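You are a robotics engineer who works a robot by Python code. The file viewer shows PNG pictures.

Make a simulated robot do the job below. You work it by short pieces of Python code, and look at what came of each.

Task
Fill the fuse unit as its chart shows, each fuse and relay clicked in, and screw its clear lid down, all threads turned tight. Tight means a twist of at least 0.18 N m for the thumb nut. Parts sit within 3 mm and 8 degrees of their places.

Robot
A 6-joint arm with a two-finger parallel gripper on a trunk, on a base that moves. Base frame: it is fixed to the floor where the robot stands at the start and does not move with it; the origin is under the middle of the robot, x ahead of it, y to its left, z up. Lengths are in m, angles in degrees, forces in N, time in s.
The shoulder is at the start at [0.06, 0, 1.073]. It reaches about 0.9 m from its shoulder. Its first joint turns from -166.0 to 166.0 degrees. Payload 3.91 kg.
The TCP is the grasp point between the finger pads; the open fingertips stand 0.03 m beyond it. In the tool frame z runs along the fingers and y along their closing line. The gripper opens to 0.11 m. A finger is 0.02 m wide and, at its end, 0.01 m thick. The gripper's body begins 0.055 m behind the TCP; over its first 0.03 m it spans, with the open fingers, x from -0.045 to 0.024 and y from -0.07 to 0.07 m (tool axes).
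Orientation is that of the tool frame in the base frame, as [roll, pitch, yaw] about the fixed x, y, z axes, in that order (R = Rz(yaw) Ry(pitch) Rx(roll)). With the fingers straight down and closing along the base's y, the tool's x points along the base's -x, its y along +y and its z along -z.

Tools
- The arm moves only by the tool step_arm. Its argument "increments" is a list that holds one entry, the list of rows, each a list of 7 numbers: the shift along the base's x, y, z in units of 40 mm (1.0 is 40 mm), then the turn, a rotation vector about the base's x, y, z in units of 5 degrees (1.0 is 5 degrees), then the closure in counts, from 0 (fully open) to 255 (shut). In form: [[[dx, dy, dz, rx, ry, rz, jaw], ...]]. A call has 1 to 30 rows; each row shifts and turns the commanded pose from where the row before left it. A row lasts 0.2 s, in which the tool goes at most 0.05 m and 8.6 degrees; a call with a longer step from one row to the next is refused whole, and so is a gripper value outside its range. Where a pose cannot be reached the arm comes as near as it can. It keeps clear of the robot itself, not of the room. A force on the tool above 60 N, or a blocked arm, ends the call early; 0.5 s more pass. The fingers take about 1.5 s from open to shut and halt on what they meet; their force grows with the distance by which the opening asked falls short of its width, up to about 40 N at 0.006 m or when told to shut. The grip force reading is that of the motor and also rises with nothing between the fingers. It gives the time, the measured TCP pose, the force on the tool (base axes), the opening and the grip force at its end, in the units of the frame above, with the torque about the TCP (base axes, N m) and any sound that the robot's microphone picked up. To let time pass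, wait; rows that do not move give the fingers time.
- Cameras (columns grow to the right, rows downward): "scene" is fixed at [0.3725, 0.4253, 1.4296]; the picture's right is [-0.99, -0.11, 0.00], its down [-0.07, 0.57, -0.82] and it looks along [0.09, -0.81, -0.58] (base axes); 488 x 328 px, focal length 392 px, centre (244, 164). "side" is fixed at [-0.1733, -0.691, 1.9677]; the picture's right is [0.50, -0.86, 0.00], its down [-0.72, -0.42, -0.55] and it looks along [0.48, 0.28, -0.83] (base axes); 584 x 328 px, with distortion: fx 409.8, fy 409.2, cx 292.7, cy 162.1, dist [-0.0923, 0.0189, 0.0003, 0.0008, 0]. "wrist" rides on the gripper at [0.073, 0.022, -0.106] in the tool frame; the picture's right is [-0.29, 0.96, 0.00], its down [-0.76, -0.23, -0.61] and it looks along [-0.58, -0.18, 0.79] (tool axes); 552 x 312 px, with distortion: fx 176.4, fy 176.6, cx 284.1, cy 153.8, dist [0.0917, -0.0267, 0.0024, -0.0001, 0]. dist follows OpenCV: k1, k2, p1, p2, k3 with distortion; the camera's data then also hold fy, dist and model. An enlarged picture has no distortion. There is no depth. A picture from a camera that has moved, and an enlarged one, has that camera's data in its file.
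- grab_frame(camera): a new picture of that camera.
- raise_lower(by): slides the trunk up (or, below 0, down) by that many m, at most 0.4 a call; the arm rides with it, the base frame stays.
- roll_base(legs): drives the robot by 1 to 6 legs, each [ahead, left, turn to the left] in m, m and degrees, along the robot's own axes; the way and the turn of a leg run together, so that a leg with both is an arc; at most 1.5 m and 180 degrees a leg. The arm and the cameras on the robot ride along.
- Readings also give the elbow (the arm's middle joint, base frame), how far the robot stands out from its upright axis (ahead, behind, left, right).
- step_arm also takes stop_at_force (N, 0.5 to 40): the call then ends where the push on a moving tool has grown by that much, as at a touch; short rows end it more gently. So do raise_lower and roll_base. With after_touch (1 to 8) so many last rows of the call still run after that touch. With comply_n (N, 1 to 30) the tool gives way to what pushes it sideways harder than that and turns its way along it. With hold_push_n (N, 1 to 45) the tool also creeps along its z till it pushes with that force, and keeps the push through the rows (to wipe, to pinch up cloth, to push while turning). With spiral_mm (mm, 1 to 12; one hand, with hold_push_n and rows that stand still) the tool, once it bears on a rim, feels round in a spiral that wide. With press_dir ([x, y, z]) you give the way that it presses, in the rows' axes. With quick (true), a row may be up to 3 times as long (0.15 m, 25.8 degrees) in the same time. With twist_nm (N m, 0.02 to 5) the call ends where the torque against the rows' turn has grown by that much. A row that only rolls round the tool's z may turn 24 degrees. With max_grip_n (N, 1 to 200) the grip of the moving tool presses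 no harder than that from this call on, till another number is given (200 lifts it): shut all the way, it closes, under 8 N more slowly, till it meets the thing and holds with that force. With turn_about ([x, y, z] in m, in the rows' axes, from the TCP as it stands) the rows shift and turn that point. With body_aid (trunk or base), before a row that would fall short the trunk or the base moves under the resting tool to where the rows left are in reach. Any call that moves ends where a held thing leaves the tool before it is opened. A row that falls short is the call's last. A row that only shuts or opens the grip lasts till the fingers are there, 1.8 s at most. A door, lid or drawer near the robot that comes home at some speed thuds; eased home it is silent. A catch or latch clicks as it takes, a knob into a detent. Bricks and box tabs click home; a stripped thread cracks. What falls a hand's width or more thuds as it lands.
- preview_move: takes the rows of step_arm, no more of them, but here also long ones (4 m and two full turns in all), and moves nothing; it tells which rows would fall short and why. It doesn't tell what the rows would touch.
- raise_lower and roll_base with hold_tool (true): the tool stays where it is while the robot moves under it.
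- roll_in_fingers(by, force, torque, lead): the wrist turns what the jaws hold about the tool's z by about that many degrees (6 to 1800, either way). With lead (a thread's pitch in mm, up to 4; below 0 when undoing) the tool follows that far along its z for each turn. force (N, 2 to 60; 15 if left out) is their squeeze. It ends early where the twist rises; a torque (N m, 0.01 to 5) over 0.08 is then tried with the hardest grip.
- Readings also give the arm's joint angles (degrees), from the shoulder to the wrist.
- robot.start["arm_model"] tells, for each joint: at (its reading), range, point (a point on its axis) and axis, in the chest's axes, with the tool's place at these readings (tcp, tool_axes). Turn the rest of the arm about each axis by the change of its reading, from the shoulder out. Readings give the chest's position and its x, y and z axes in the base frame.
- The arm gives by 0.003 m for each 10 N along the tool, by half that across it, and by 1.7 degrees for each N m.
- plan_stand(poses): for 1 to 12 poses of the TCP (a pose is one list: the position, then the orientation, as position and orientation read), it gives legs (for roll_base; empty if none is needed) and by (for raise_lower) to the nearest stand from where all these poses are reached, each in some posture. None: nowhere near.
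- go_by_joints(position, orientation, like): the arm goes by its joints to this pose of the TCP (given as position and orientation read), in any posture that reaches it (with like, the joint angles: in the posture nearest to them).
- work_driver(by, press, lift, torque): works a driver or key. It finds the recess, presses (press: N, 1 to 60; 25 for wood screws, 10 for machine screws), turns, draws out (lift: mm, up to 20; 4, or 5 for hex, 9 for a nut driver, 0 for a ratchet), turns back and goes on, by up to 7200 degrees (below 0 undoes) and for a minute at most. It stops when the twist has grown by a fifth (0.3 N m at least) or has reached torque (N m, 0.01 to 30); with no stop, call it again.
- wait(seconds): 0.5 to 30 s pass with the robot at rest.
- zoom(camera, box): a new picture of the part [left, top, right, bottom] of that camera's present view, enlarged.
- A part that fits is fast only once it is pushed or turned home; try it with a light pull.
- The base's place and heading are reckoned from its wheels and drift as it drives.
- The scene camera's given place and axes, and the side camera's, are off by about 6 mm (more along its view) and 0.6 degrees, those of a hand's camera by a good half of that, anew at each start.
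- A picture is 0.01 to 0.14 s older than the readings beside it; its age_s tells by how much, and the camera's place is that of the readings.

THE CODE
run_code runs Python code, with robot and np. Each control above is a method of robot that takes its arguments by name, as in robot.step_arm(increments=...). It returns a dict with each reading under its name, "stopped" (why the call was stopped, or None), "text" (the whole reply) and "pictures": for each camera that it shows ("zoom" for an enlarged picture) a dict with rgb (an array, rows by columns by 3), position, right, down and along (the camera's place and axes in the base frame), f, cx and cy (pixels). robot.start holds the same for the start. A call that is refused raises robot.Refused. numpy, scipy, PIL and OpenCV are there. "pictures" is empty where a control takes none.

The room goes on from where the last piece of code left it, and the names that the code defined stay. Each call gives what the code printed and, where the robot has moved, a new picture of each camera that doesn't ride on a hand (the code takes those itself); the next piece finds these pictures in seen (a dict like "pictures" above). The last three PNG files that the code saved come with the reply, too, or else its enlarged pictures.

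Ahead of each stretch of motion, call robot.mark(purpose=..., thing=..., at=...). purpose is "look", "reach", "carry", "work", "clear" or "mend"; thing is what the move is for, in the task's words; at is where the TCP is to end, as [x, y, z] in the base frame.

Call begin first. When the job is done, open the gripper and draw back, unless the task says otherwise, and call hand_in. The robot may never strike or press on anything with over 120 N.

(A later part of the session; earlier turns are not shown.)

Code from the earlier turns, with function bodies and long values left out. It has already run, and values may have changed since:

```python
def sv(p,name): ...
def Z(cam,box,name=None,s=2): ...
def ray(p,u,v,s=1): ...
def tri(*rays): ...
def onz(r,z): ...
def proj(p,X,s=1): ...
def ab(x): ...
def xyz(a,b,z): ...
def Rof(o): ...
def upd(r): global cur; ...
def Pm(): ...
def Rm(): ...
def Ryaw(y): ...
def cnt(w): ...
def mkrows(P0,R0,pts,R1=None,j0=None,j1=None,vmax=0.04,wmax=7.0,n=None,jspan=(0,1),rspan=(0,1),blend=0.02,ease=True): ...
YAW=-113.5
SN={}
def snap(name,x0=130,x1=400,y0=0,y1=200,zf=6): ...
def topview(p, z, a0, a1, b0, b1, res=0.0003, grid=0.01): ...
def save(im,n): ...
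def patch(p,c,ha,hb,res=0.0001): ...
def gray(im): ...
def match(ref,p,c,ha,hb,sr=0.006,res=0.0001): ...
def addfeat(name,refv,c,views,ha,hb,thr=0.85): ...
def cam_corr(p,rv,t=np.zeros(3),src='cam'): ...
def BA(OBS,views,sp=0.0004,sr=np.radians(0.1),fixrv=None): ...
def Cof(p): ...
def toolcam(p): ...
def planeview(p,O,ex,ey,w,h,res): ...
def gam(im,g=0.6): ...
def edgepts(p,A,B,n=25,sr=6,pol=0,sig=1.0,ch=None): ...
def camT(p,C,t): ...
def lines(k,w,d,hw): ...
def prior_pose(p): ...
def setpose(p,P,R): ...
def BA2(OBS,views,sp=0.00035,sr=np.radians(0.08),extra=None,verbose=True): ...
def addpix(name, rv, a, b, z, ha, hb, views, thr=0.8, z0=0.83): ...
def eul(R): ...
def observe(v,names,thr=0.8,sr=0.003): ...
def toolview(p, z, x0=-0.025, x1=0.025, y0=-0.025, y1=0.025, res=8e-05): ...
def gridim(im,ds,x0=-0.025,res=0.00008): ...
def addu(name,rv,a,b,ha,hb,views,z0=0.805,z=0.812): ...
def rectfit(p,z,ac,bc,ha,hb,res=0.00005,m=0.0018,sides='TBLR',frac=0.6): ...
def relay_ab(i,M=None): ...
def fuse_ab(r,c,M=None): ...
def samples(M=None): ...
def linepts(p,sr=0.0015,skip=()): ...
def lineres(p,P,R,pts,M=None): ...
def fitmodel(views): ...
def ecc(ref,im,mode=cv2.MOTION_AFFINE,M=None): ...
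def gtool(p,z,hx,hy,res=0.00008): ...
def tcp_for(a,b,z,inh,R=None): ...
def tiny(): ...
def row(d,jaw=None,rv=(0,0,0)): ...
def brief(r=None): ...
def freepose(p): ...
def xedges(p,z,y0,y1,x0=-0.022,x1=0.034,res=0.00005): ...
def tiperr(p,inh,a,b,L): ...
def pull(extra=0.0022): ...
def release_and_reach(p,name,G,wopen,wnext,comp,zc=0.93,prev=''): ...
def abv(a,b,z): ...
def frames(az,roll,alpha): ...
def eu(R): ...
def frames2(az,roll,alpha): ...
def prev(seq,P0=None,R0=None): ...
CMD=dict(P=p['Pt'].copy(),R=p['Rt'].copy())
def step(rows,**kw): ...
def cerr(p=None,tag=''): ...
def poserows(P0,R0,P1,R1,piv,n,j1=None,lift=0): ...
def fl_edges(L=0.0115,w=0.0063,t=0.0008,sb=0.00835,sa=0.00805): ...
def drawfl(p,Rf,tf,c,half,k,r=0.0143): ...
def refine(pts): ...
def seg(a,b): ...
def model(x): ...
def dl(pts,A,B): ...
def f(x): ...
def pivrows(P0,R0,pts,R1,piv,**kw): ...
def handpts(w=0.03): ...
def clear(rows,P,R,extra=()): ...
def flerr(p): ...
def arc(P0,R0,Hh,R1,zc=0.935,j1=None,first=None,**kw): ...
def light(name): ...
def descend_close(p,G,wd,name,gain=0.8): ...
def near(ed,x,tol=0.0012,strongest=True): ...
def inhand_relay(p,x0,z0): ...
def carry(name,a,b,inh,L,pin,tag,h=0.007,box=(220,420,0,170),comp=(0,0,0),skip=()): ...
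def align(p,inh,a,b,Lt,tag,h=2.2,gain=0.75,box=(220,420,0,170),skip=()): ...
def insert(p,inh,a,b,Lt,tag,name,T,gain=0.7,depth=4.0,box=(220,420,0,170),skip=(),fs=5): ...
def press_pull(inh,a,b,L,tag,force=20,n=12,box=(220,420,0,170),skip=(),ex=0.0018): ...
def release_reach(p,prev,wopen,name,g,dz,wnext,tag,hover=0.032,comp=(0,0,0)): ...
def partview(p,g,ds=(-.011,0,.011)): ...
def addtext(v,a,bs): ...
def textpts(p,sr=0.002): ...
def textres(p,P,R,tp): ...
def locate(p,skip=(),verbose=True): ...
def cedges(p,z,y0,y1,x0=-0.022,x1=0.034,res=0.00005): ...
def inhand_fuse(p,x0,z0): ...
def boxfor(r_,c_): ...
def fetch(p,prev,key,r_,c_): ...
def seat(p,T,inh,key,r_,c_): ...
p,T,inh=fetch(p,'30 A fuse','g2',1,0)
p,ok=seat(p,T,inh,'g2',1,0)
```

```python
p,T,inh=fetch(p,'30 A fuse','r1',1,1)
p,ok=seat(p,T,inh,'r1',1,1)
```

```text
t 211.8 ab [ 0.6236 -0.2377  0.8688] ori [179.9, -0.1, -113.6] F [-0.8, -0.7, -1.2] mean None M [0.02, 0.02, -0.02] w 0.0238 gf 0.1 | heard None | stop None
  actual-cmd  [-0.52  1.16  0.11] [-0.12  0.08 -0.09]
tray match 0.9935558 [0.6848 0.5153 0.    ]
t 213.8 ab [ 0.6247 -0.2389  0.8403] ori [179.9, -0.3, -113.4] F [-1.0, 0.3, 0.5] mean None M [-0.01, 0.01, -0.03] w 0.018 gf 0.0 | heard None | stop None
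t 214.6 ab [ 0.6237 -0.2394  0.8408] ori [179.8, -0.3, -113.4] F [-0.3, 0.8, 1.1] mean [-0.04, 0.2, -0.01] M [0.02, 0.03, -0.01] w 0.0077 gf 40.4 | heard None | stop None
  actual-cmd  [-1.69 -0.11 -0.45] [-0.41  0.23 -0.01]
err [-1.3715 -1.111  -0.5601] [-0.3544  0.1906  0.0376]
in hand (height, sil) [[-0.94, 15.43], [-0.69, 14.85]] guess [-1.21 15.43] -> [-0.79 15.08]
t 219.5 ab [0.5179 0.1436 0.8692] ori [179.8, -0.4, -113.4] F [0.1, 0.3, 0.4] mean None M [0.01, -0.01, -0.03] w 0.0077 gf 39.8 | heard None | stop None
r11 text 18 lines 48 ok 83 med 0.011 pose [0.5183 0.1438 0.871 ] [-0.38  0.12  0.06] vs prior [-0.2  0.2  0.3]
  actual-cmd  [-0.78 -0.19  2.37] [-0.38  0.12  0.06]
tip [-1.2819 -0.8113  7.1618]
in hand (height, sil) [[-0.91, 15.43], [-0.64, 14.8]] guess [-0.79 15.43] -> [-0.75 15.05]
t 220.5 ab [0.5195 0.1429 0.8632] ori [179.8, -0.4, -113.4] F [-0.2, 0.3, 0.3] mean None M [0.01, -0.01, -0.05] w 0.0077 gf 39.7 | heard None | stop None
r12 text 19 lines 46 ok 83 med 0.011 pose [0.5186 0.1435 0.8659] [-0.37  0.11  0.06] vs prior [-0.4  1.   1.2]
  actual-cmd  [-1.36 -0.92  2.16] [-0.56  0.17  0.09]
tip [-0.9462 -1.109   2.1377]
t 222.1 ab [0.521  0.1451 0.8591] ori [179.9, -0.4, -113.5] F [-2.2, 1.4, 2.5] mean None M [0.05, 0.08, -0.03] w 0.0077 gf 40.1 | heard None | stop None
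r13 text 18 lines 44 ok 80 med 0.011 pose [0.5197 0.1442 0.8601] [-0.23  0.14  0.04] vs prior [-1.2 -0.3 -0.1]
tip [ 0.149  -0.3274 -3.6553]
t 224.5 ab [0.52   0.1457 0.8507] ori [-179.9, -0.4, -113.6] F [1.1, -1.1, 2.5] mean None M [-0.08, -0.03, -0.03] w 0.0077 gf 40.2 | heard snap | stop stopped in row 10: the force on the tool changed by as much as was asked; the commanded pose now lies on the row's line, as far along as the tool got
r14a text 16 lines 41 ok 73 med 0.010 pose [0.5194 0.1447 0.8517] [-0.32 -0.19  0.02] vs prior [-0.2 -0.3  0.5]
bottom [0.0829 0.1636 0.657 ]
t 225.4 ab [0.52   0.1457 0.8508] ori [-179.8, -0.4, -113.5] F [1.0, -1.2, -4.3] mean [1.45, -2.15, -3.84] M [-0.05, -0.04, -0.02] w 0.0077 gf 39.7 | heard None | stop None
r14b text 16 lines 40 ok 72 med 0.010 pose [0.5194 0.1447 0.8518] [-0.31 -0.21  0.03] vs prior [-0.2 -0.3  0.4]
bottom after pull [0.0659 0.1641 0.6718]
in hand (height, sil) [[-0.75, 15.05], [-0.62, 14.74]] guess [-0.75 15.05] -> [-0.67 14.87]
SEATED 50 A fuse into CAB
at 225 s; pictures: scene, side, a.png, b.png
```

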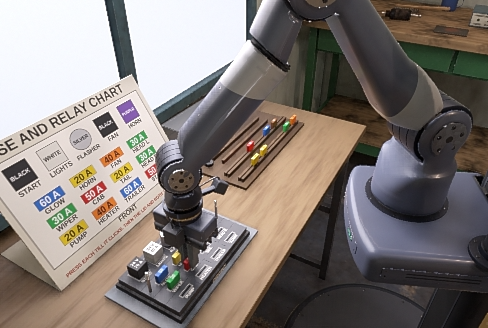

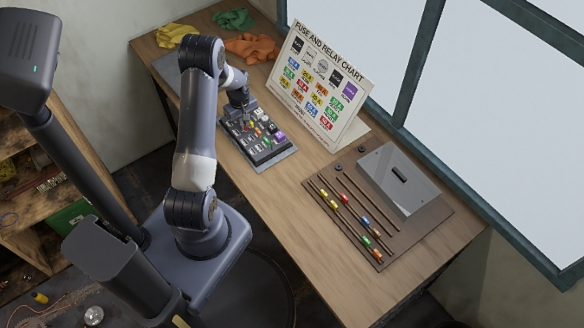

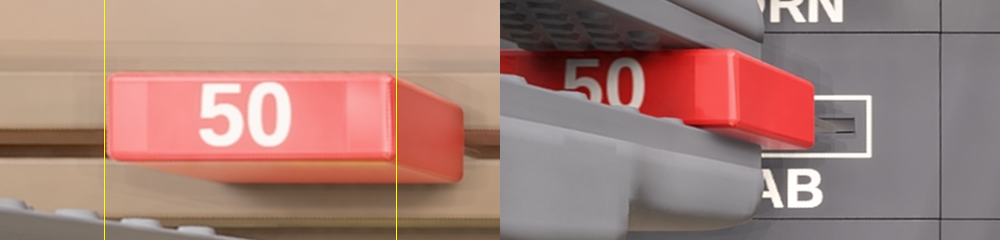

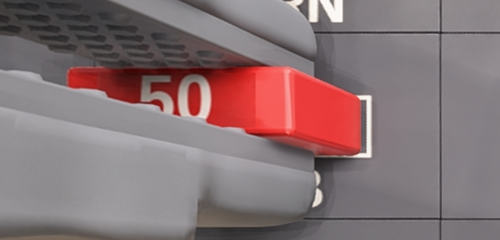

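```python
p,T,inh=fetch(p,'50 A fuse','y2',1,2)
p,ok=seat(p,T,inh,'y2',1,2)
```

```text
t 231.2 ab [ 0.5805 -0.2392  0.8704] ori [179.7, 0.1, -113.5] F [-0.1, -0.6, -0.3] mean None M [-0.02, 0.03, 0.03] w 0.0239 gf 0.0 | heard None | stop None
  actual-cmd  [-0.5  -1.12  1.16] [ 0.    0.21 -0.01]
tray match 0.97776055 [-0.1385 -0.185   0.    ]
t 233.1 ab [ 0.582  -0.2382  0.8384] ori [179.6, 0.0, -113.5] F [-0.3, -0.2, 1.0] mean None M [0.06, 0.01, -0.02] w 0.0185 gf 0.1 | heard None | stop None
t 233.7 ab [ 0.5823 -0.2373  0.841 ] ori [179.6, 0.0, -113.5] F [-0.5, -0.6, 0.4] mean [-0.05, 0.01, 0.32] M [-0.02, 0.0, -0.01] w 0.0078 gf 39.6 | heard None | stop None
  actual-cmd  [-0.04  0.1   1.08] [-0.03  0.44  0.01]
err [ 0.3751  1.0162 -0.0848] [-0.032   0.3414  0.0192]
in hand (height, sil) [[0.2, 15.92], [0.61, 14.91]] guess [ 1.01 15.92] -> [ 0.44 15.31]
t 237.3 ab [0.5209 0.0954 0.8688] ori [179.6, 0.0, -113.5] F [-0.2, 0.4, 0.7] mean None M [-0.01, -0.05, 0.0] w 0.0077 gf 40.1 | heard None | stop None
y21 text 16 lines 51 ok 83 med 0.010 pose [0.5204 0.0933 0.8703] [-0.04  0.29  0.05] vs prior [-0.6 -0.6  0.5]
  actual-cmd  [1.36 0.13 1.42] [-0.04  0.29  0.05]
tip [ 0.7102 -0.203   6.2241]
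in hand (height, sil) [[0.2, 15.92], [0.64, 14.85]] guess [ 0.44 15.92] -> [ 0.47 15.28]
t 238.7 ab [0.519  0.0941 0.8651] ori [179.6, 0.0, -113.5] F [0.4, 1.7, 0.2] mean None M [-0.02, 0.0, 0.01] w 0.0077 gf 40.0 | heard None | stop None
y22 text 17 lines 48 ok 82 med 0.011 pose [0.5189 0.0934 0.8663] [-0.05  0.29  0.06] vs prior [-0.1 -0.4  0.1]
  actual-cmd  [0.51 0.05 1.46] [-0.07  0.43  0.08]
tip [-0.7918 -0.1603  2.287 ]
t 240.3 ab [0.5202 0.0935 0.8593] ori [-179.9, 0.1, -113.5] F [-0.1, 0.2, 2.5] mean None M [-0.02, -0.02, -0.02] w 0.0077 gf 40.5 | heard None | stop None
y23 text 16 lines 46 ok 77 med 0.009 pose [0.5194 0.093  0.8608] [ 0.17 -0.07  0.04] vs prior [-0.4 -0.2 -0. ]
tip [ 0.024  -0.3415 -3.1983]
t 242.8 ab [0.5197 0.0939 0.8513] ori [179.9, 0.0, -113.5] F [-0.2, -1.6, 3.0] mean None M [0.03, 0.02, 0.03] w 0.0077 gf 40.4 | heard snap | stop stopped in row 10: the force on the tool changed by as much as was asked; the commanded pose now lies on the row's line, as far along as the tool got
y24a text 15 lines 43 ok 73 med 0.012 pose [0.5195 0.0938 0.852 ] [0.03 0.03 0.03] vs prior [-0.2 -0.   0.1]
bottom [0.0655 0.2833 0.7217]
t 243.6 ab [0.5195 0.0938 0.8514] ori [-179.8, 0.1, -113.5] F [3.1, -1.7, -5.5] mean [3.53, -0.31, -5.98] M [-0.01, -0.15, -0.02] w 0.0077 gf 40.5 | heard None | stop None
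y24b text 15 lines 43 ok 73 med 0.012 pose [0.5193 0.0937 0.8521] [ 0.13 -0.26  0.04] vs prior [ 0.3 -0.5 -0.3]
bottom after pull [-0.0014  0.2556  0.8076]
in hand (height, sil) [[0.45, 15.28], [0.6, 14.93]] guess [ 0.47 15.28] -> [ 0.54 15.07]
SEATED 20 A fuse into TAIL
at 244 s; pictures: scene, side, a.png, b.png
```

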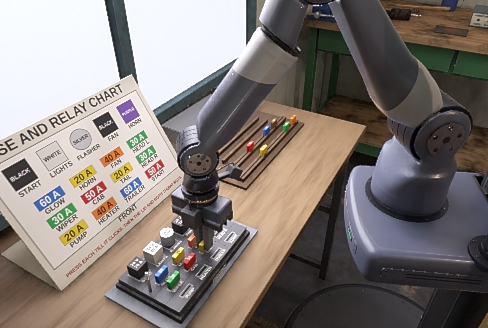

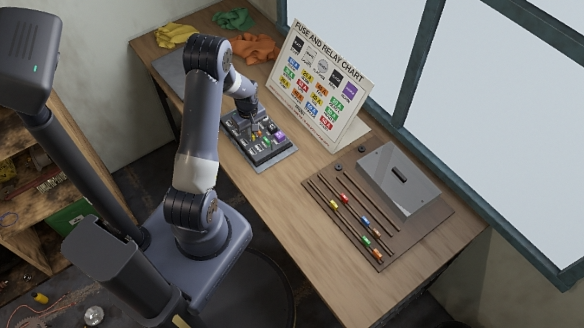

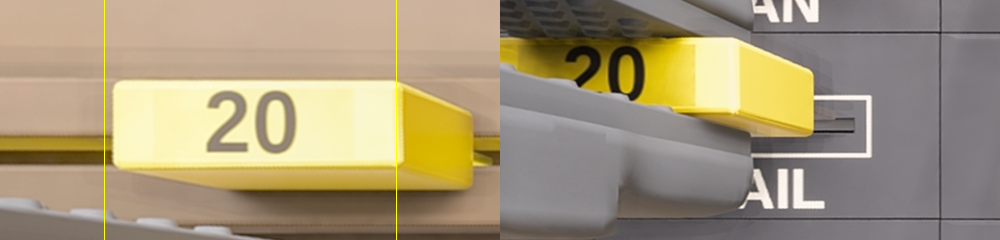

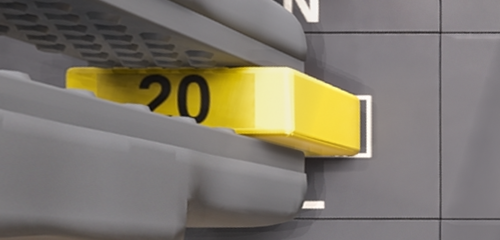

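```python
p,T,inh=fetch(p,'20 A fuse','g3',1,3)
p,ok=seat(p,T,inh,'g3',1,3)
```

```text
t 250.5 ab [ 0.5809 -0.4431  0.8715] ori [179.8, 0.1, -113.5] F [0.4, -0.3, 0.1] mean None M [0.03, 0.06, 0.03] w 0.0236 gf 0.1 | heard None | stop None
  actual-cmd  [-0.83 -0.8   1.91] [ 0.09  0.22 -0.  ]
tray match 0.9805426 [ 0.2189 -0.4385  0.    ]
t 252.4 ab [ 0.581  -0.44    0.8391] ori [180.0, -0.1, -113.4] F [0.4, -0.1, -0.3] mean None M [-0.01, 0.0, -0.04] w 0.0175 gf 0.1 | heard None | stop None
t 253.0 ab [ 0.5815 -0.4408  0.8403] ori [180.0, 0.0, -113.4] F [0.3, 0.4, -0.1] mean [-0.18, -0.28, 0.31] M [0.0, -0.03, -0.01] w 0.0076 gf 39.6 | heard None | stop None
  actual-cmd  [-0.19  1.18  0.47] [-0.    0.17  0.07]
err [ 0.4429  1.8786 -1.4404] [-0.0463  0.0577  0.0673]
in hand (height, sil) [[1.05, 14.56], [0.99, 14.72]] guess [ 1.87 14.56] -> [ 1.02 14.65]
t 258.3 ab [0.5198 0.0416 0.87  ] ori [179.5, 0.0, -113.7] F [-0.2, -0.6, -0.8] mean None M [0.01, -0.01, 0.01] w 0.0075 gf 40.4 | heard None | stop None
g31 text 9 lines 33 ok 51 med 0.015 pose [0.5193 0.0408 0.87  ] [0.14 0.48 0.09] vs prior [-0.4 -0.2 -0.3]
  actual-cmd  [ 0.21 -0.98  1.83] [0.14 0.48 0.09]
tip [-0.5942 -1.1654  6.6296]
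in hand (height, sil) [[1.06, 14.56], [0.98, 14.75]] guess [ 1.02 14.56] -> [ 1.02 14.67]
t 259.0 ab [0.5188 0.0432 0.8644] ori [179.5, 0.0, -113.7] F [-0.4, 0.0, -0.8] mean None M [0.0, -0.01, -0.01] w 0.0075 gf 39.8 | heard None | stop None
g32 text 9 lines 31 ok 49 med 0.016 pose [0.52   0.0422 0.8654] [0.16 0.45 0.06] vs prior [ 0.3 -0.5 -0.2]
  actual-cmd  [ 0.73 -0.53  1.58] [0.22 0.69 0.11]
tip [0.1898 0.2336 2.0279]
t 260.6 ab [0.5193 0.0418 0.86  ] ori [179.6, 0.0, -113.7] F [1.3, -0.2, 1.2] mean None M [-0.02, -0.01, 0.01] w 0.0075 gf 39.7 | heard None | stop None
g33 text 9 lines 29 ok 47 med 0.017 pose [0.5199 0.0417 0.8607] [0.14 0.38 0.05] vs prior [ 0.6  0.2 -0.3]
tip [ 0.1062 -0.2665 -2.6856]
t 262.9 ab [0.5205 0.0429 0.8505] ori [179.6, 0.0, -113.8] F [-1.3, 1.9, 2.2] mean None M [-0.01, 0.09, -0.02] w 0.0075 gf 40.4 | heard snap | stop stopped in row 9: the force on the tool changed by as much as was asked; the commanded pose now lies on the row's line, as far along as the tool got
g34a text 8 lines 28 ok 44 med 0.017 pose [0.5198 0.0418 0.8517] [0.12 0.36 0.01] vs prior [-0.  -0.3 -0.2]
bottom [ 0.1827 -0.2088  0.9898]
t 263.8 ab [0.5204 0.0428 0.8506] ori [179.7, 0.1, -113.6] F [-0.6, 2.4, -4.9] mean [0.43, 2.17, -4.52] M [0.06, -0.02, -0.01] w 0.0075 gf 40.0 | heard None | stop None
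g34b text 8 lines 28 ok 44 med 0.015 pose [0.5198 0.0417 0.8518] [0.24 0.28 0.02] vs prior [-0.1 -0.4  0. ]
bottom after pull [ 0.1681 -0.2398  1.0571]
in hand (height, sil) [[1.01, 14.67], [0.98, 14.75]] guess [ 1.02 14.67] -> [ 0.99 14.72]
SEATED 30 A fuse into HEAD R
at 264 s; pictures: scene, side, a.png, b.png
```

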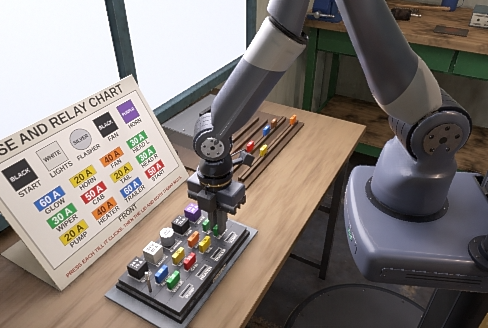

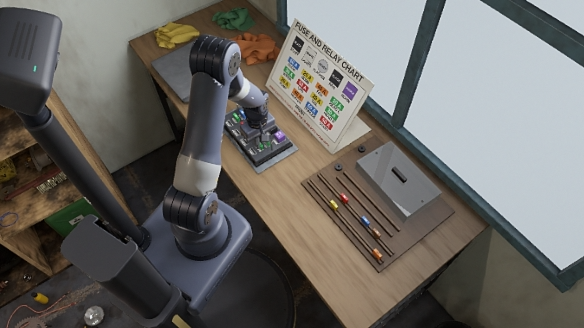

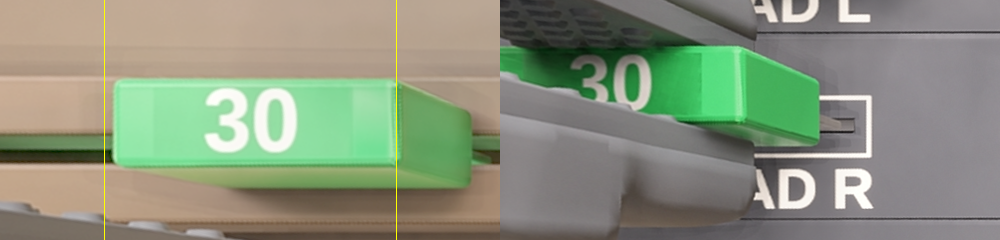

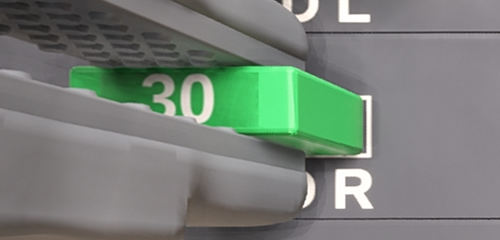

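```python
def boxfor(r_,c_): return (140,380,0,170) if c_<3 else (140,400,20,195)
p,T,inh=fetch(p,'30 A fuse','r2',2,3)
p,ok=seat(p,T,inh,'r2',2,3)
```

```text
t 269.7 ab [ 0.625  -0.2878  0.8699] ori [-179.9, -0.1, -113.5] F [0.2, -0.1, -0.9] mean None M [-0.01, 0.01, 0.02] w 0.0238 gf 0.1 | heard None | stop None
  actual-cmd  [-0.09  0.79  1.38] [-0.21 -0.06 -0.08]
tray match 0.98616 [ 0.7309 -0.3507  0.    ]
t 271.7 ab [ 0.6257 -0.2891  0.8427] ori [-180.0, -0.1, -113.5] F [0.3, 0.2, 0.2] mean None M [0.02, -0.02, 0.01] w 0.0176 gf 0.2 | heard None | stop None
t 272.2 ab [ 0.6256 -0.289   0.843 ] ori [179.8, -0.2, -113.6] F [-1.4, 0.2, 0.2] mean [-0.87, 0.71, -0.19] M [0.05, 0.1, -0.01] w 0.008 gf 40.0 | heard None | stop None
  actual-cmd  [1.11 1.92 3.4 ] [-0.33  0.16 -0.17]
err [1.0798 1.3372 2.0225] [-0.2241  0.1871 -0.1308]
in hand (height, sil) [[-0.13, 18.03], [0.33, 16.91]] guess [ 1.27 18.03] -> [ 0.15 17.36]
t 276.2 ab [0.4885 0.0401 0.8707] ori [179.9, -0.3, -113.6] F [0.1, -0.8, -0.6] mean None M [-0.01, 0.01, 0.0] w 0.008 gf 40.4 | heard None | stop None
r21 text 5 lines 21 ok 31 med 0.017 pose [0.4896 0.0407 0.8727] [-0.12 -0.03  0.05] vs prior [0.5 0.9 0.5]
  actual-cmd  [-1.43 -0.17  1.86] [-0.12 -0.03  0.05]
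tip [-1.808  -0.5793  6.6565]
in hand (height, sil) [[-0.11, 18.03], [0.4, 16.77]] guess [ 0.15 18.03] -> [ 0.2  17.28]
t 277.2 ab [0.4921 0.0425 0.8671] ori [179.9, -0.3, -113.6] F [0.5, 0.3, -0.2] mean None M [0.01, 0.01, -0.02] w 0.008 gf 40.1 | heard None | stop None
r22 text 5 lines 21 ok 31 med 0.016 pose [0.4912 0.0416 0.8689] [-0.11 -0.06  0.03] vs prior [-0.2  0.3  0.1]
  actual-cmd  [-1.19  0.25  2.41] [-0.18 -0.07  0.06]
tip [-0.1688  0.2143  2.851 ]
t 279.0 ab [0.4918 0.0424 0.8615] ori [179.9, -0.3, -113.6] F [-1.8, -1.1, 2.5] mean None M [-0.02, 0.09, 0.0] w 0.0079 gf 39.5 | heard None | stop None
r23 text 4 lines 16 ok 24 med 0.022 pose [0.4919 0.0413 0.8627] [-0.22  0.11  0.05] vs prior [ 0.3 -0.6  0.5]
tip [ 0.342  -0.1811 -3.349 ]
t 281.4 ab [0.4922 0.0419 0.853 ] ori [179.8, -0.3, -113.6] F [-2.9, 1.9, 2.6] mean None M [0.01, 0.06, 0.01] w 0.0079 gf 40.2 | heard snap | stop stopped in row 10: the force on the tool changed by as much as was asked; the commanded pose now lies on the row's line, as far along as the tool got
r24a text 2 lines 15 ok 19 med 0.013 pose [0.4918 0.0411 0.8537] [-0.13  0.12 -0.  ] vs prior [-0.4 -0.1 -0.7]
bottom [ 0.2481 -0.246   0.4136]
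t 282.3 ab [0.4922 0.0419 0.853 ] ori [179.7, -0.2, -113.6] F [-1.8, 1.4, -4.6] mean [-1.8, 1.88, -4.17] M [0.09, 0.07, 0.01] w 0.0079 gf 40.4 | heard None | stop None
r24b text 2 lines 15 ok 19 med 0.011 pose [0.4918 0.041  0.8538] [-0.07  0.17  0.01] vs prior [-0.3 -0.2 -0.7]
bottom after pull [ 0.2689 -0.2603  0.4579]
in hand (height, sil) [[0.18, 17.28], [0.38, 16.77]] guess [ 0.2  17.28] -> [ 0.3  16.98]
SEATED 50 A fuse into START
at 282 s; pictures: scene, side, a.png, b.png
```

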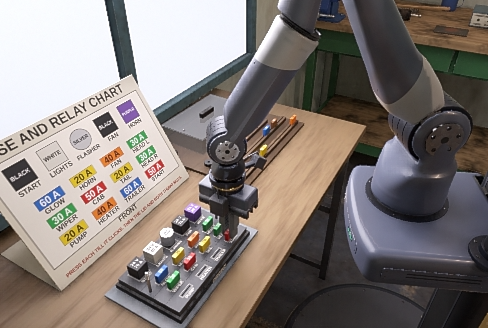

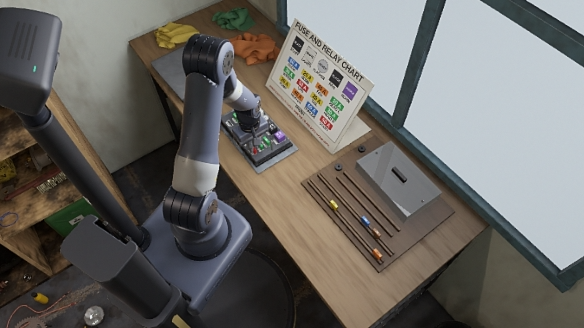

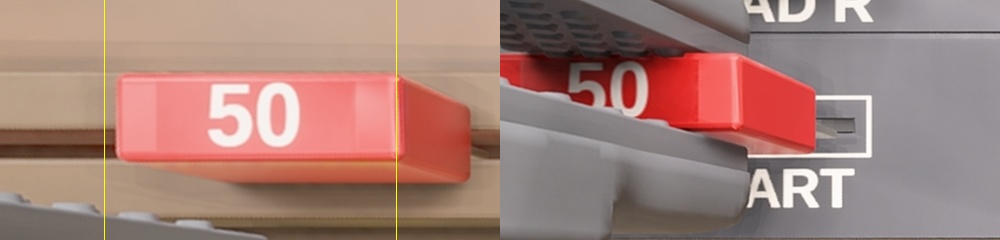

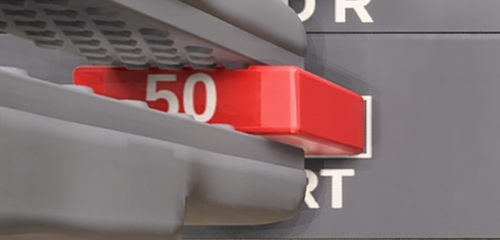

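```python
p,T,inh=fetch(p,'50 A fuse','b2',2,2)
p,ok=seat(p,T,inh,'b2',2,2)
```

```text
t 289.0 ab [ 0.6245 -0.3922  0.87  ] ori [-179.8, -0.2, -113.5] F [0.1, -0.1, 0.7] mean None M [-0.01, -0.01, 0.03] w 0.0238 gf 0.0 | heard None | stop None
  actual-cmd  [ 0.41 -1.83  0.31] [-0.19 -0.17 -0.1 ]
tray match 0.9820265 [0.6502 0.1378 0.    ]
t 290.9 ab [ 0.6248 -0.3875  0.841 ] ori [-179.9, -0.1, -113.5] F [0.5, -0.8, -0.1] mean None M [-0.01, -0.06, 0.0] w 0.0175 gf 0.0 | heard None | stop None
t 291.6 ab [ 0.6254 -0.3878  0.8415] ori [179.8, -0.1, -113.6] F [0.0, 0.4, 0.1] mean [-0.12, -0.08, 0.08] M [-0.01, 0.0, 0.02] w 0.0077 gf 39.9 | heard None | stop None
  actual-cmd  [0.85 1.3  0.44] [-0.23  0.09 -0.19]
err [0.4292 2.7454 0.1288] [-0.1381  0.1767 -0.1441]
in hand (height, sil) [[2.08, 16.14], [1.98, 16.38]] guess [ 2.71 16.14] -> [ 2.02 16.28]
t 296.8 ab [0.492  0.0951 0.8695] ori [179.9, -0.2, -113.6] F [0.7, 1.1, 0.2] mean None M [0.01, 0.01, 0.01] w 0.0077 gf 39.6 | heard None | stop None
b21 text 7 lines 21 ok 35 med 0.014 pose [0.4915 0.0946 0.8705] [-0.11  0.02  0.01] vs prior [-0.5 -0.5 -0.6]
  actual-cmd  [ 0.46 -0.15  0.71] [-0.11  0.02  0.01]
tip [ 0.0491 -0.5476  5.5106]
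in hand (height, sil) [[2.09, 16.14], [2.03, 16.27]] guess [ 2.02 16.14] -> [ 2.05 16.22]
t 297.5 ab [0.493 0.096 0.867] ori [179.8, -0.2, -113.6] F [0.1, 0.3, 0.3] mean None M [-0.02, -0.02, -0.01] w 0.0077 gf 39.9 | heard None | stop None
b22 text 7 lines 22 ok 36 med 0.016 pose [0.4921 0.0948 0.8677] [-0.15  0.07  0.01] vs prior [-0.5 -0.2 -0.3]
  actual-cmd  [ 1.12 -0.36  1.31] [-0.2   0.08  0.01]
tip [ 0.6128 -0.4344  2.7807]
t 299.2 ab [0.492  0.0964 0.8612] ori [179.9, -0.1, -113.6] F [0.7, 1.4, 3.4] mean None M [0.02, 0.03, 0.0] w 0.0077 gf 40.1 | heard None | stop None
b23 text 6 lines 19 ok 31 med 0.018 pose [0.4916 0.0944 0.8626] [-0.02  0.    0.02] vs prior [ 0.1 -0.3  0.4]
tip [ 0.1215 -0.694  -2.3329]
t 301.6 ab [0.4917 0.0958 0.8524] ori [179.7, -0.2, -113.7] F [-1.0, 1.4, 3.2] mean None M [0.07, 0.05, 0.01] w 0.0077 gf 40.2 | heard snap | stop stopped in row 9: the force on the tool changed by as much as was asked; the commanded pose now lies on the row's line, as far along as the tool got
b24a text 3 lines 17 ok 23 med 0.012 pose [0.4918 0.0946 0.8533] [-0.06  0.21  0.02] vs prior [ 0.1 -0.5  0.3]
bottom [ 0.1949 -0.5824  1.0585]
t 302.4 ab [0.4915 0.0957 0.8525] ori [179.8, -0.1, -113.7] F [1.4, 1.3, -7.2] mean [1.1, 1.42, -6.47] M [0.06, -0.05, 0.01] w 0.0077 gf 39.6 | heard None | stop None
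b24b text 3 lines 17 ok 23 med 0.012 pose [0.4916 0.0945 0.8534] [0.03 0.05 0.03] vs prior [ 0.2 -0.3  0.6]
bottom after pull [ 0.1471 -0.5937  1.1192]
in hand (height, sil) [[2.08, 16.22], [2.11, 16.14]] guess [ 2.05 16.22] -> [ 2.09 16.17]
SEATED 60 A fuse into TRAILER
at 302 s; pictures: scene, side, a.png, b.png
```

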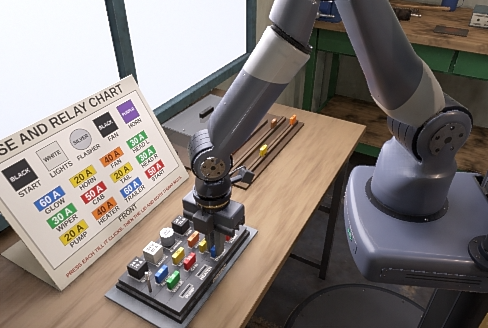

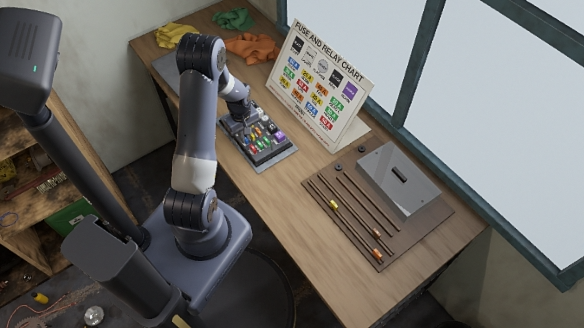

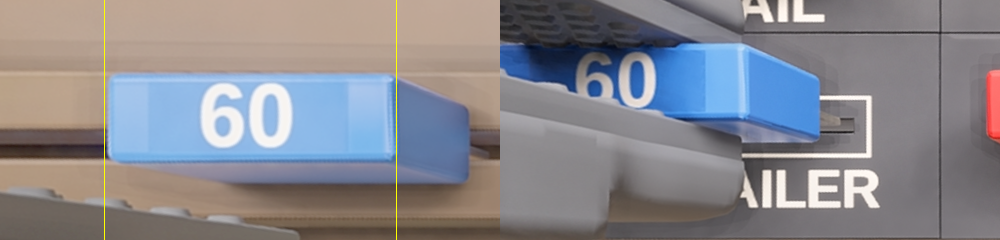

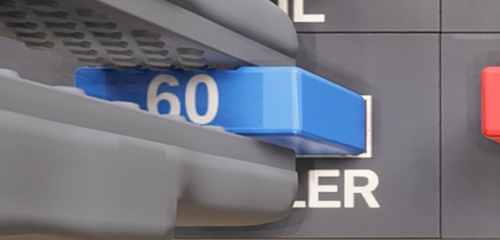

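```python
p,T,inh=fetch(p,'60 A fuse','o2',2,1)
p,ok=seat(p,T,inh,'o2',2,1)
```

```text
t 309.2 ab [ 0.5816 -0.4933  0.8706] ori [-179.8, -0.3, -113.7] F [-0.6, 0.5, -0.6] mean None M [0.01, 0.0, 0.02] w 0.0236 gf 0.0 | heard None | stop None
  actual-cmd  [0.58 0.86 0.19] [-0.31 -0.18 -0.16]
tray match 0.85630554 [ 0.4457 -0.584   0.    ]
t 311.0 ab [ 0.581  -0.4937  0.8433] ori [-180.0, 0.2, -113.6] F [0.1, 0.5, -0.3] mean None M [0.02, 0.0, 0.04] w 0.0177 gf 0.1 | heard None | stop None
t 311.5 ab [ 0.5805 -0.4925  0.8441] ori [-180.0, 0.2, -113.6] F [-0.2, 0.2, 1.2] mean [-0.12, -0.32, 0.09] M [-0.01, 0.01, -0.01] w 0.008 gf 40.1 | heard None | stop None
  actual-cmd  [-0.21  1.34  2.22] [-0.01 -0.03 -0.26]
err [-0.737   0.7363  2.0286] [ 0.1416  0.0589 -0.1765]
in hand (height, sil) [[-0.47, 18.03], [-0.53, 18.16]] guess [ 0.78 18.03] -> [-0.5  18.11]
t 317.1 ab [0.4903 0.147  0.8744] ori [-179.9, -0.4, -113.6] F [-0.1, -0.2, 0.9] mean None M [0.03, 0.01, -0.02] w 0.0079 gf 39.9 | heard None | stop None
o21 text 8 lines 23 ok 38 med 0.017 pose [0.4909 0.1458 0.8745] [-0.26 -0.1  -0.02] vs prior [ 0.2  0.5 -0.5]
  actual-cmd  [-0.09  1.58  2.91] [-0.26 -0.1  -0.02]
tip [-0.4044  1.0419  7.7062]
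in hand (height, sil) [[-0.49, 18.03], [-0.51, 18.07]] guess [-0.5  18.03] -> [-0.5  18.05]
t 317.7 ab [0.492  0.1455 0.8686] ori [-179.9, -0.4, -113.6] F [-0.1, 0.3, -0.1] mean None M [0.01, 0.02, 0.0] w 0.0079 gf 40.2 | heard None | stop None
o22 text 8 lines 23 ok 38 med 0.028 pose [0.4917 0.1438 0.8696] [-0.22 -0.11 -0.03] vs prior [ 0.1 -0.1  0.2]
  actual-cmd  [0.36 0.49 3.35] [-0.35 -0.16 -0.04]
tip [ 0.4124 -0.9078  2.8357]
t 319.3 ab [0.4906 0.1446 0.8629] ori [180.0, -0.4, -113.6] F [-0.4, 1.4, 2.5] mean None M [0.06, -0.01, 0.02] w 0.0079 gf 40.4 | heard None | stop None
o23 text 9 lines 21 ok 39 med 0.027 pose [0.4915 0.1444 0.8634] [-0.23 -0.04 -0.01] vs prior [ 1.   0.6 -0.4]
tip [ 0.1165 -0.3218 -3.3358]
t 321.7 ab [0.4919 0.1449 0.8544] ori [-180.0, -0.3, -113.6] F [-2.6, -2.2, 2.3] mean None M [-0.02, 0.02, 0.0] w 0.0079 gf 39.8 | heard snap | stop stopped in row 9: the force on the tool changed by as much as was asked; the commanded pose now lies on the row's line, as far along as the tool got
o24a text 6 lines 20 ok 32 med 0.018 pose [0.4916 0.1448 0.8555] [-0.23  0.02  0.02] vs prior [ 0.3  0.1 -0.3]
bottom [0.1321 0.1088 1.4219]
t 322.5 ab [0.4918 0.1449 0.8544] ori [-179.8, -0.4, -113.7] F [1.5, -2.0, -3.8] mean [1.06, -2.06, -4.28] M [-0.1, -0.06, 0.04] w 0.0079 gf 40.5 | heard None | stop None
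o24b text 6 lines 18 ok 30 med 0.019 pose [0.4914 0.1449 0.8555] [-0.25 -0.15  0.  ] vs prior [-0.3 -0.1  0.6]
bottom after pull [0.095  0.133  1.4087]
in hand (height, sil) [[-0.5, 18.05], [-0.48, 18.01]] guess [-0.5  18.05] -> [-0.49 18.02]
SEATED 40 A fuse into HEATER
at 323 s; pictures: scene, side, a.png, b.png
```

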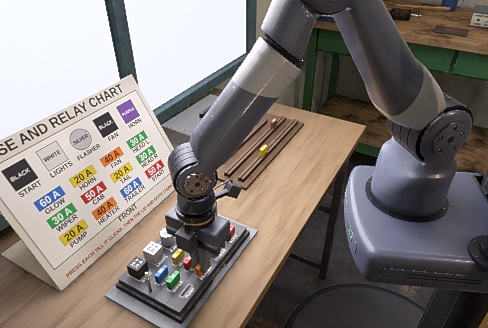

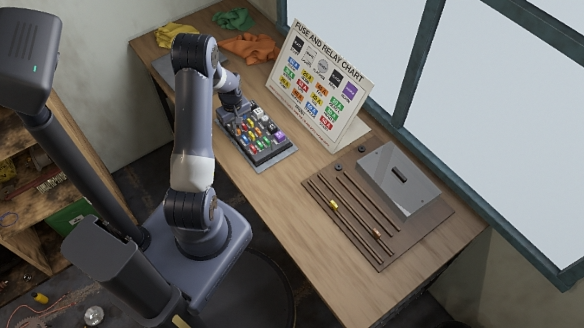

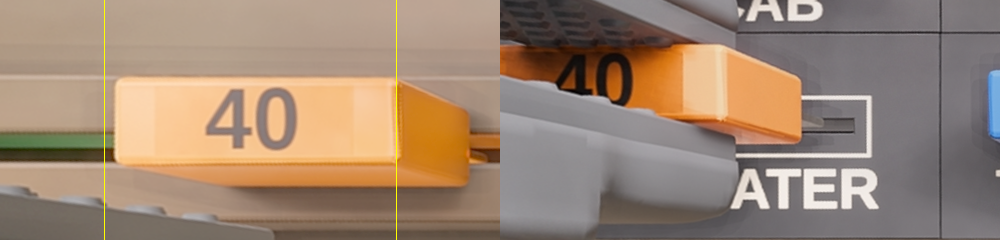

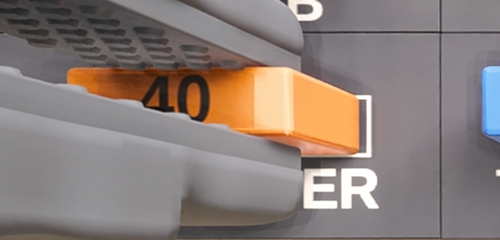

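```python
p,T,inh=fetch(p,'40 A fuse','y3',2,0)
p,ok=seat(p,T,inh,'y3',2,0)
```

```text
t 328.4 ab [ 0.5831 -0.2886  0.8704] ori [-180.0, 0.4, -113.5] F [0.2, -0.8, 0.8] mean None M [0.0, 0.01, 0.01] w 0.0237 gf 0.0 | heard None | stop None
  actual-cmd  [0.86 0.55 0.79] [ 0.38  0.01 -0.06]
tray match 0.96217966 [-0.2904 -0.1483  0.    ]
t 330.1 ab [ 0.5819 -0.2896  0.8411] ori [-179.8, 0.0, -113.5] F [0.9, 0.0, -0.4] mean None M [0.0, 0.0, -0.01] w 0.0178 gf 0.0 | heard None | stop None
t 330.8 ab [ 0.5816 -0.2901  0.8407] ori [-179.9, 0.0, -113.5] F [0.0, 0.1, -0.2] mean [-0.25, -0.16, 0.13] M [0.0, -0.01, 0.02] w 0.0079 gf 40.0 | heard None | stop None
  actual-cmd  [0.8  0.11 0.3 ] [ 0.17 -0.1  -0.05]
err [ 0.1567 -0.3089 -0.4913] [-0.02   -0.1109 -0.0225]
in hand (height, sil) [[-0.36, 15.51], [-0.35, 15.49]] guess [-0.31 15.51] -> [-0.36 15.5 ]
t 335.8 ab [0.4925 0.1972 0.8691] ori [-179.9, -0.1, -113.6] F [-0.2, -0.2, 0.0] mean None M [0.01, 0.0, 0.0] w 0.0078 gf 39.9 | heard None | stop None
y31 text 7 lines 26 ok 40 med 0.024 pose [0.4916 0.1968 0.871 ] [0.05 0.05 0.02] vs prior [-0.6  0.1  0.4]
  actual-cmd  [0.6  0.39 1.97] [0.05 0.05 0.02]
tip [0.1588 0.1331 6.7736]
in hand (height, sil) [[-0.34, 15.51], [-0.28, 15.37]] guess [-0.36 15.51] -> [-0.3  15.42]
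t 336.5 ab [0.4922 0.1972 0.8654] ori [-179.9, -0.1, -113.6] F [0.2, 0.0, -0.1] mean None M [0.02, -0.01, -0.02] w 0.0078 gf 40.0 | heard None | stop None
y32 text 7 lines 23 ok 37 med 0.021 pose [0.4916 0.1963 0.8666] [0.01 0.04 0.  ] vs prior [-0.1 -0.1 -0.1]
  actual-cmd  [ 0.67 -0.09  2.07] [0.04 0.06 0.01]
tip [ 0.1033 -0.4668  2.4021]
t 338.1 ab [0.4911 0.1966 0.8591] ori [-179.8, 0.0, -113.6] F [-0.3, 0.7, 3.9] mean None M [0.01, -0.04, 0.01] w 0.0078 gf 40.6 | heard None | stop None
y33 text 8 lines 18 ok 34 med 0.013 pose [0.4915 0.1969 0.8609] [ 0.07 -0.08 -0.  ] vs prior [0.4 0.5 0.9]
tip [ 0.1404  0.2548 -3.2659]
t 340.6 ab [0.492  0.1979 0.8515] ori [-179.9, 0.0, -113.7] F [-0.7, -0.1, 2.4] mean None M [0.01, 0.02, -0.01] w 0.0078 gf 39.8 | heard snap | stop stopped in row 10: the force on the tool changed by as much as was asked; the commanded pose now lies on the row's line, as far along as the tool got
y34a text 5 lines 17 ok 27 med 0.019 pose [0.4917 0.1972 0.8524] [ 0.09 -0.01 -0.02] vs prior [-0.2 -0.   0. ]
bottom [0.2531 0.5002 0.9404]
t 341.4 ab [0.4921 0.1978 0.8516] ori [-179.9, 0.0, -113.7] F [1.1, 0.2, -7.0] mean [1.05, 1.45, -6.34] M [0.04, -0.04, 0.0] w 0.0078 gf 39.8 | heard None | stop None
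y34b text 5 lines 16 ok 26 med 0.020 pose [0.4917 0.1972 0.8524] [ 0.11  0.01 -0.03] vs prior [-0.3 -0.  -0. ]
bottom after pull [0.2608 0.5047 0.9396]
in hand (height, sil) [[-0.31, 15.42], [-0.27, 15.31]] guess [-0.3  15.42] -> [-0.29 15.36]
SEATED 20 A fuse into PUMP
at 341 s; pictures: scene, side, a.png, b.png
```

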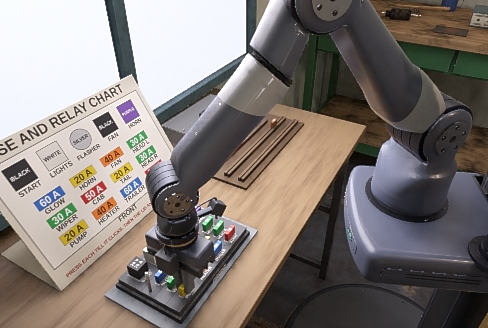

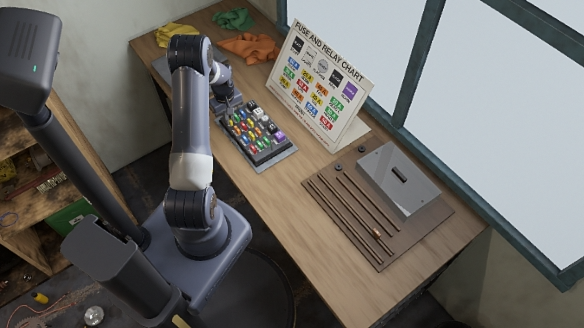

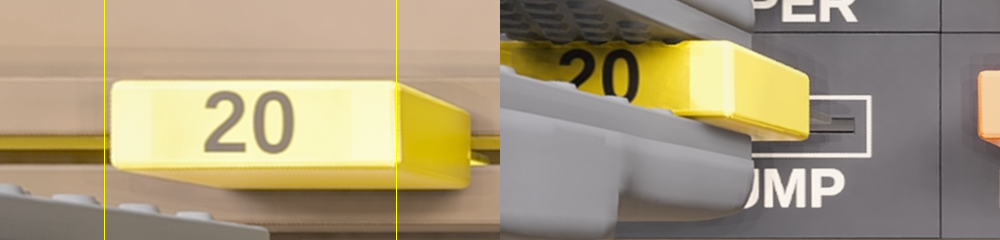

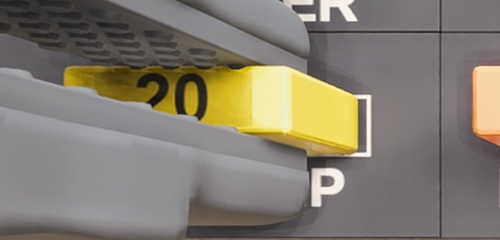

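```python
pLast=p
save(np.vstack([topview(SN['v1'],0.842,0.71,0.90,-0.49,-0.19,0.00025,0.01),topview(SN['v2'],0.842,0.71,0.90,-0.49,-0.19,0.00025,0.01)]),'a.png')
ims=[]
for v,b in(('u2',0.230),('g11',0.008),('g31',0.008),('p1',0.008),('q1',0.230),('f1',0.230)):
    ims.append(gridim(topview(SN[v],0.868,0.5475-0.008,0.5475+0.008,b-0.008,b+0.008,0.00004,0),(-0.003,0,0.003),-0.008,0.00004))
save(np.vstack([np.hstack(ims[:3]),np.hstack(ims[3:])]),'b.png')
Q=Z('scene',[155,85,275,175],'c.png')
```

```text
at 341 s; pictures: a.png, b.png, c.png
```

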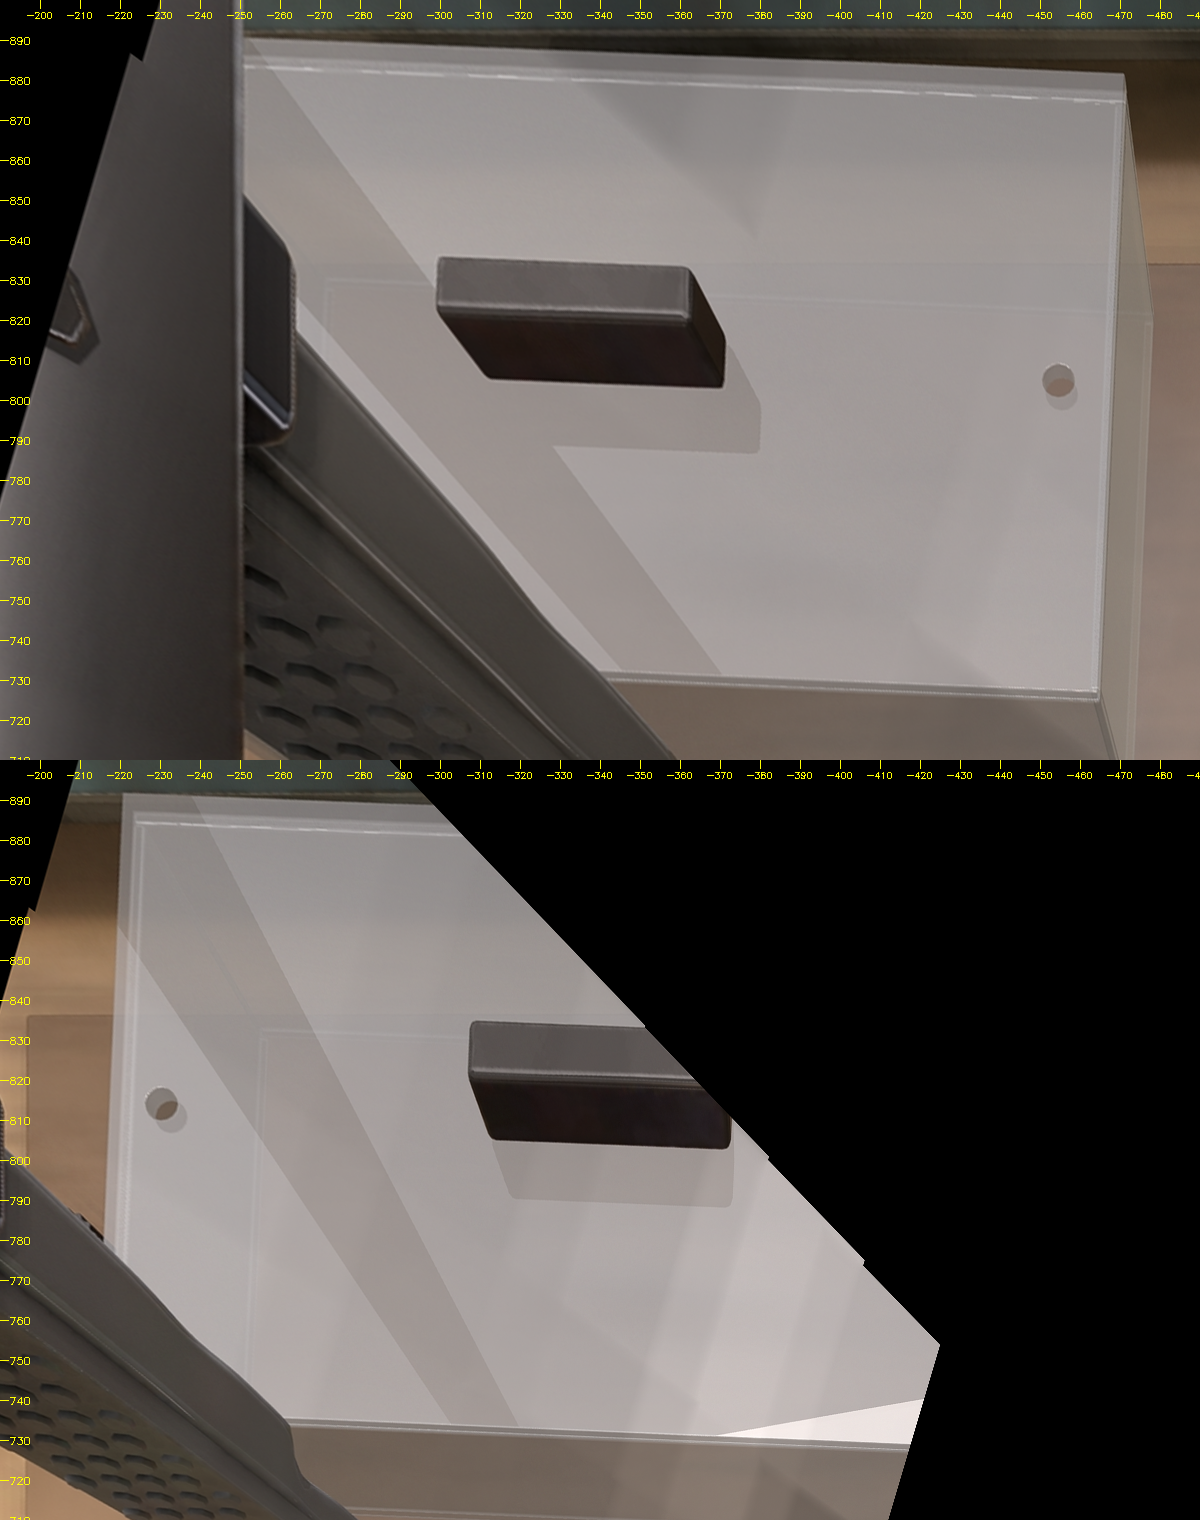

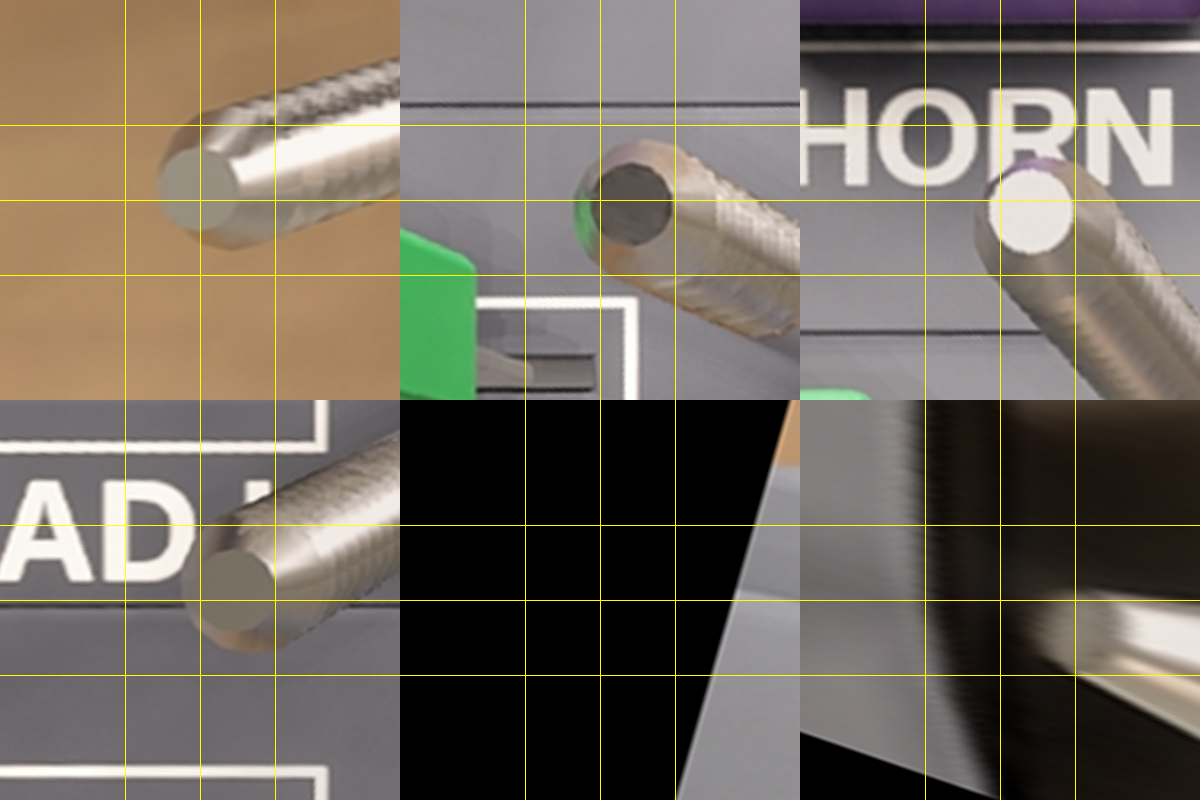

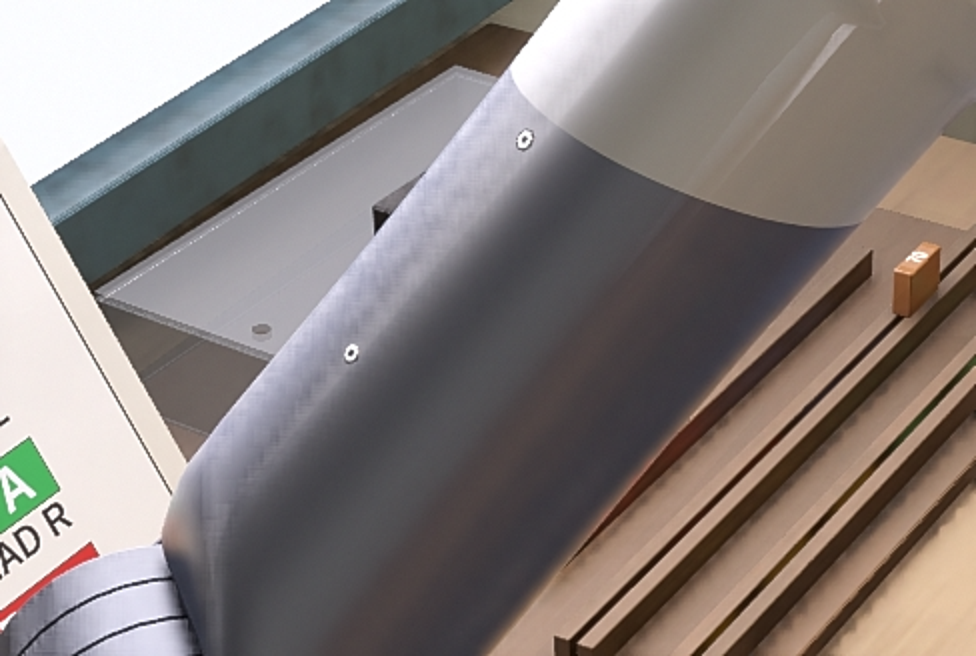

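```python
def studray(v,b,px): return ray(SN[v],*proj(SN[v],xyz(0.5475+0.008-px[1]*0.00004,b+0.008-px[0]*0.00004,0.868)))
SR,e=tri(studray('g11',0.008,(231,205)),studray('g31',0.008,(231,210)),studray('p1',0.008,(234,191))); print(ab(SR),e)
SL,e=tri(studray('u2',0.230,(199,190)),studray('f1',0.230,(283,233))); print(ab(SL),e)
LY=-2.32; RL=Ryaw(YAW+LY); GL=xyz(0.8098,-0.3424,0.8755)
p=pLast; P0,R0=p['Pt'].copy(),p['Rt'].copy(); CMD.update(P=P0.copy(),R=R0.copy())
robot.mark(purpose='clear',thing='20 A fuse',at=list(P0+[0,0,0.05]))
r=step([row([0,0,0],cnt(0.015))])
robot.mark(purpose='reach',thing='clear lid',at=list(GL))
rows=arc(P0,R0,GL+[0,0,0.028],RL,zc=0.96,j1=cnt(0.03)); print(clear(rows,P0,R0).min(0))
r=step(rows); brief()
p=snap('l1',100,460,0,200); setpose(p,*prior_pose(p)); cerr(p)
save(topview(p,0.8584,0.72,0.90,-0.45,-0.22,0.0002,0.01),'a.png')
U1=Z('scene',[115,200,245,310],'b.png')
U2=Z('side',[212,95,300,175],'c.png')
```

```text
[0.5476 0.0072 0.8669] [np.float64(4.590855766739444e-05), np.float64(3.2937817543198104e-05), np.float64(1.7718111725024667e-05)]
[0.5475 0.231  0.8669] [np.float64(7.326233788190222e-05), np.float64(7.326233788189224e-05)]
[0.0655 0.0337 0.0621 0.8382]
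t 347.8 ab [ 0.81   -0.341   0.9056] ori [179.8, 0.1, -115.2] F [0.2, 0.7, -1.0] mean None M [-0.02, -0.01, -0.03] w 0.0297 gf 0.1 | heard None | stop None
  actual-cmd  [-0.4   1.25  2.13] [0.08 0.11 0.58]
at 348 s; pictures: scene, side, a.png, b.png, c.png
```

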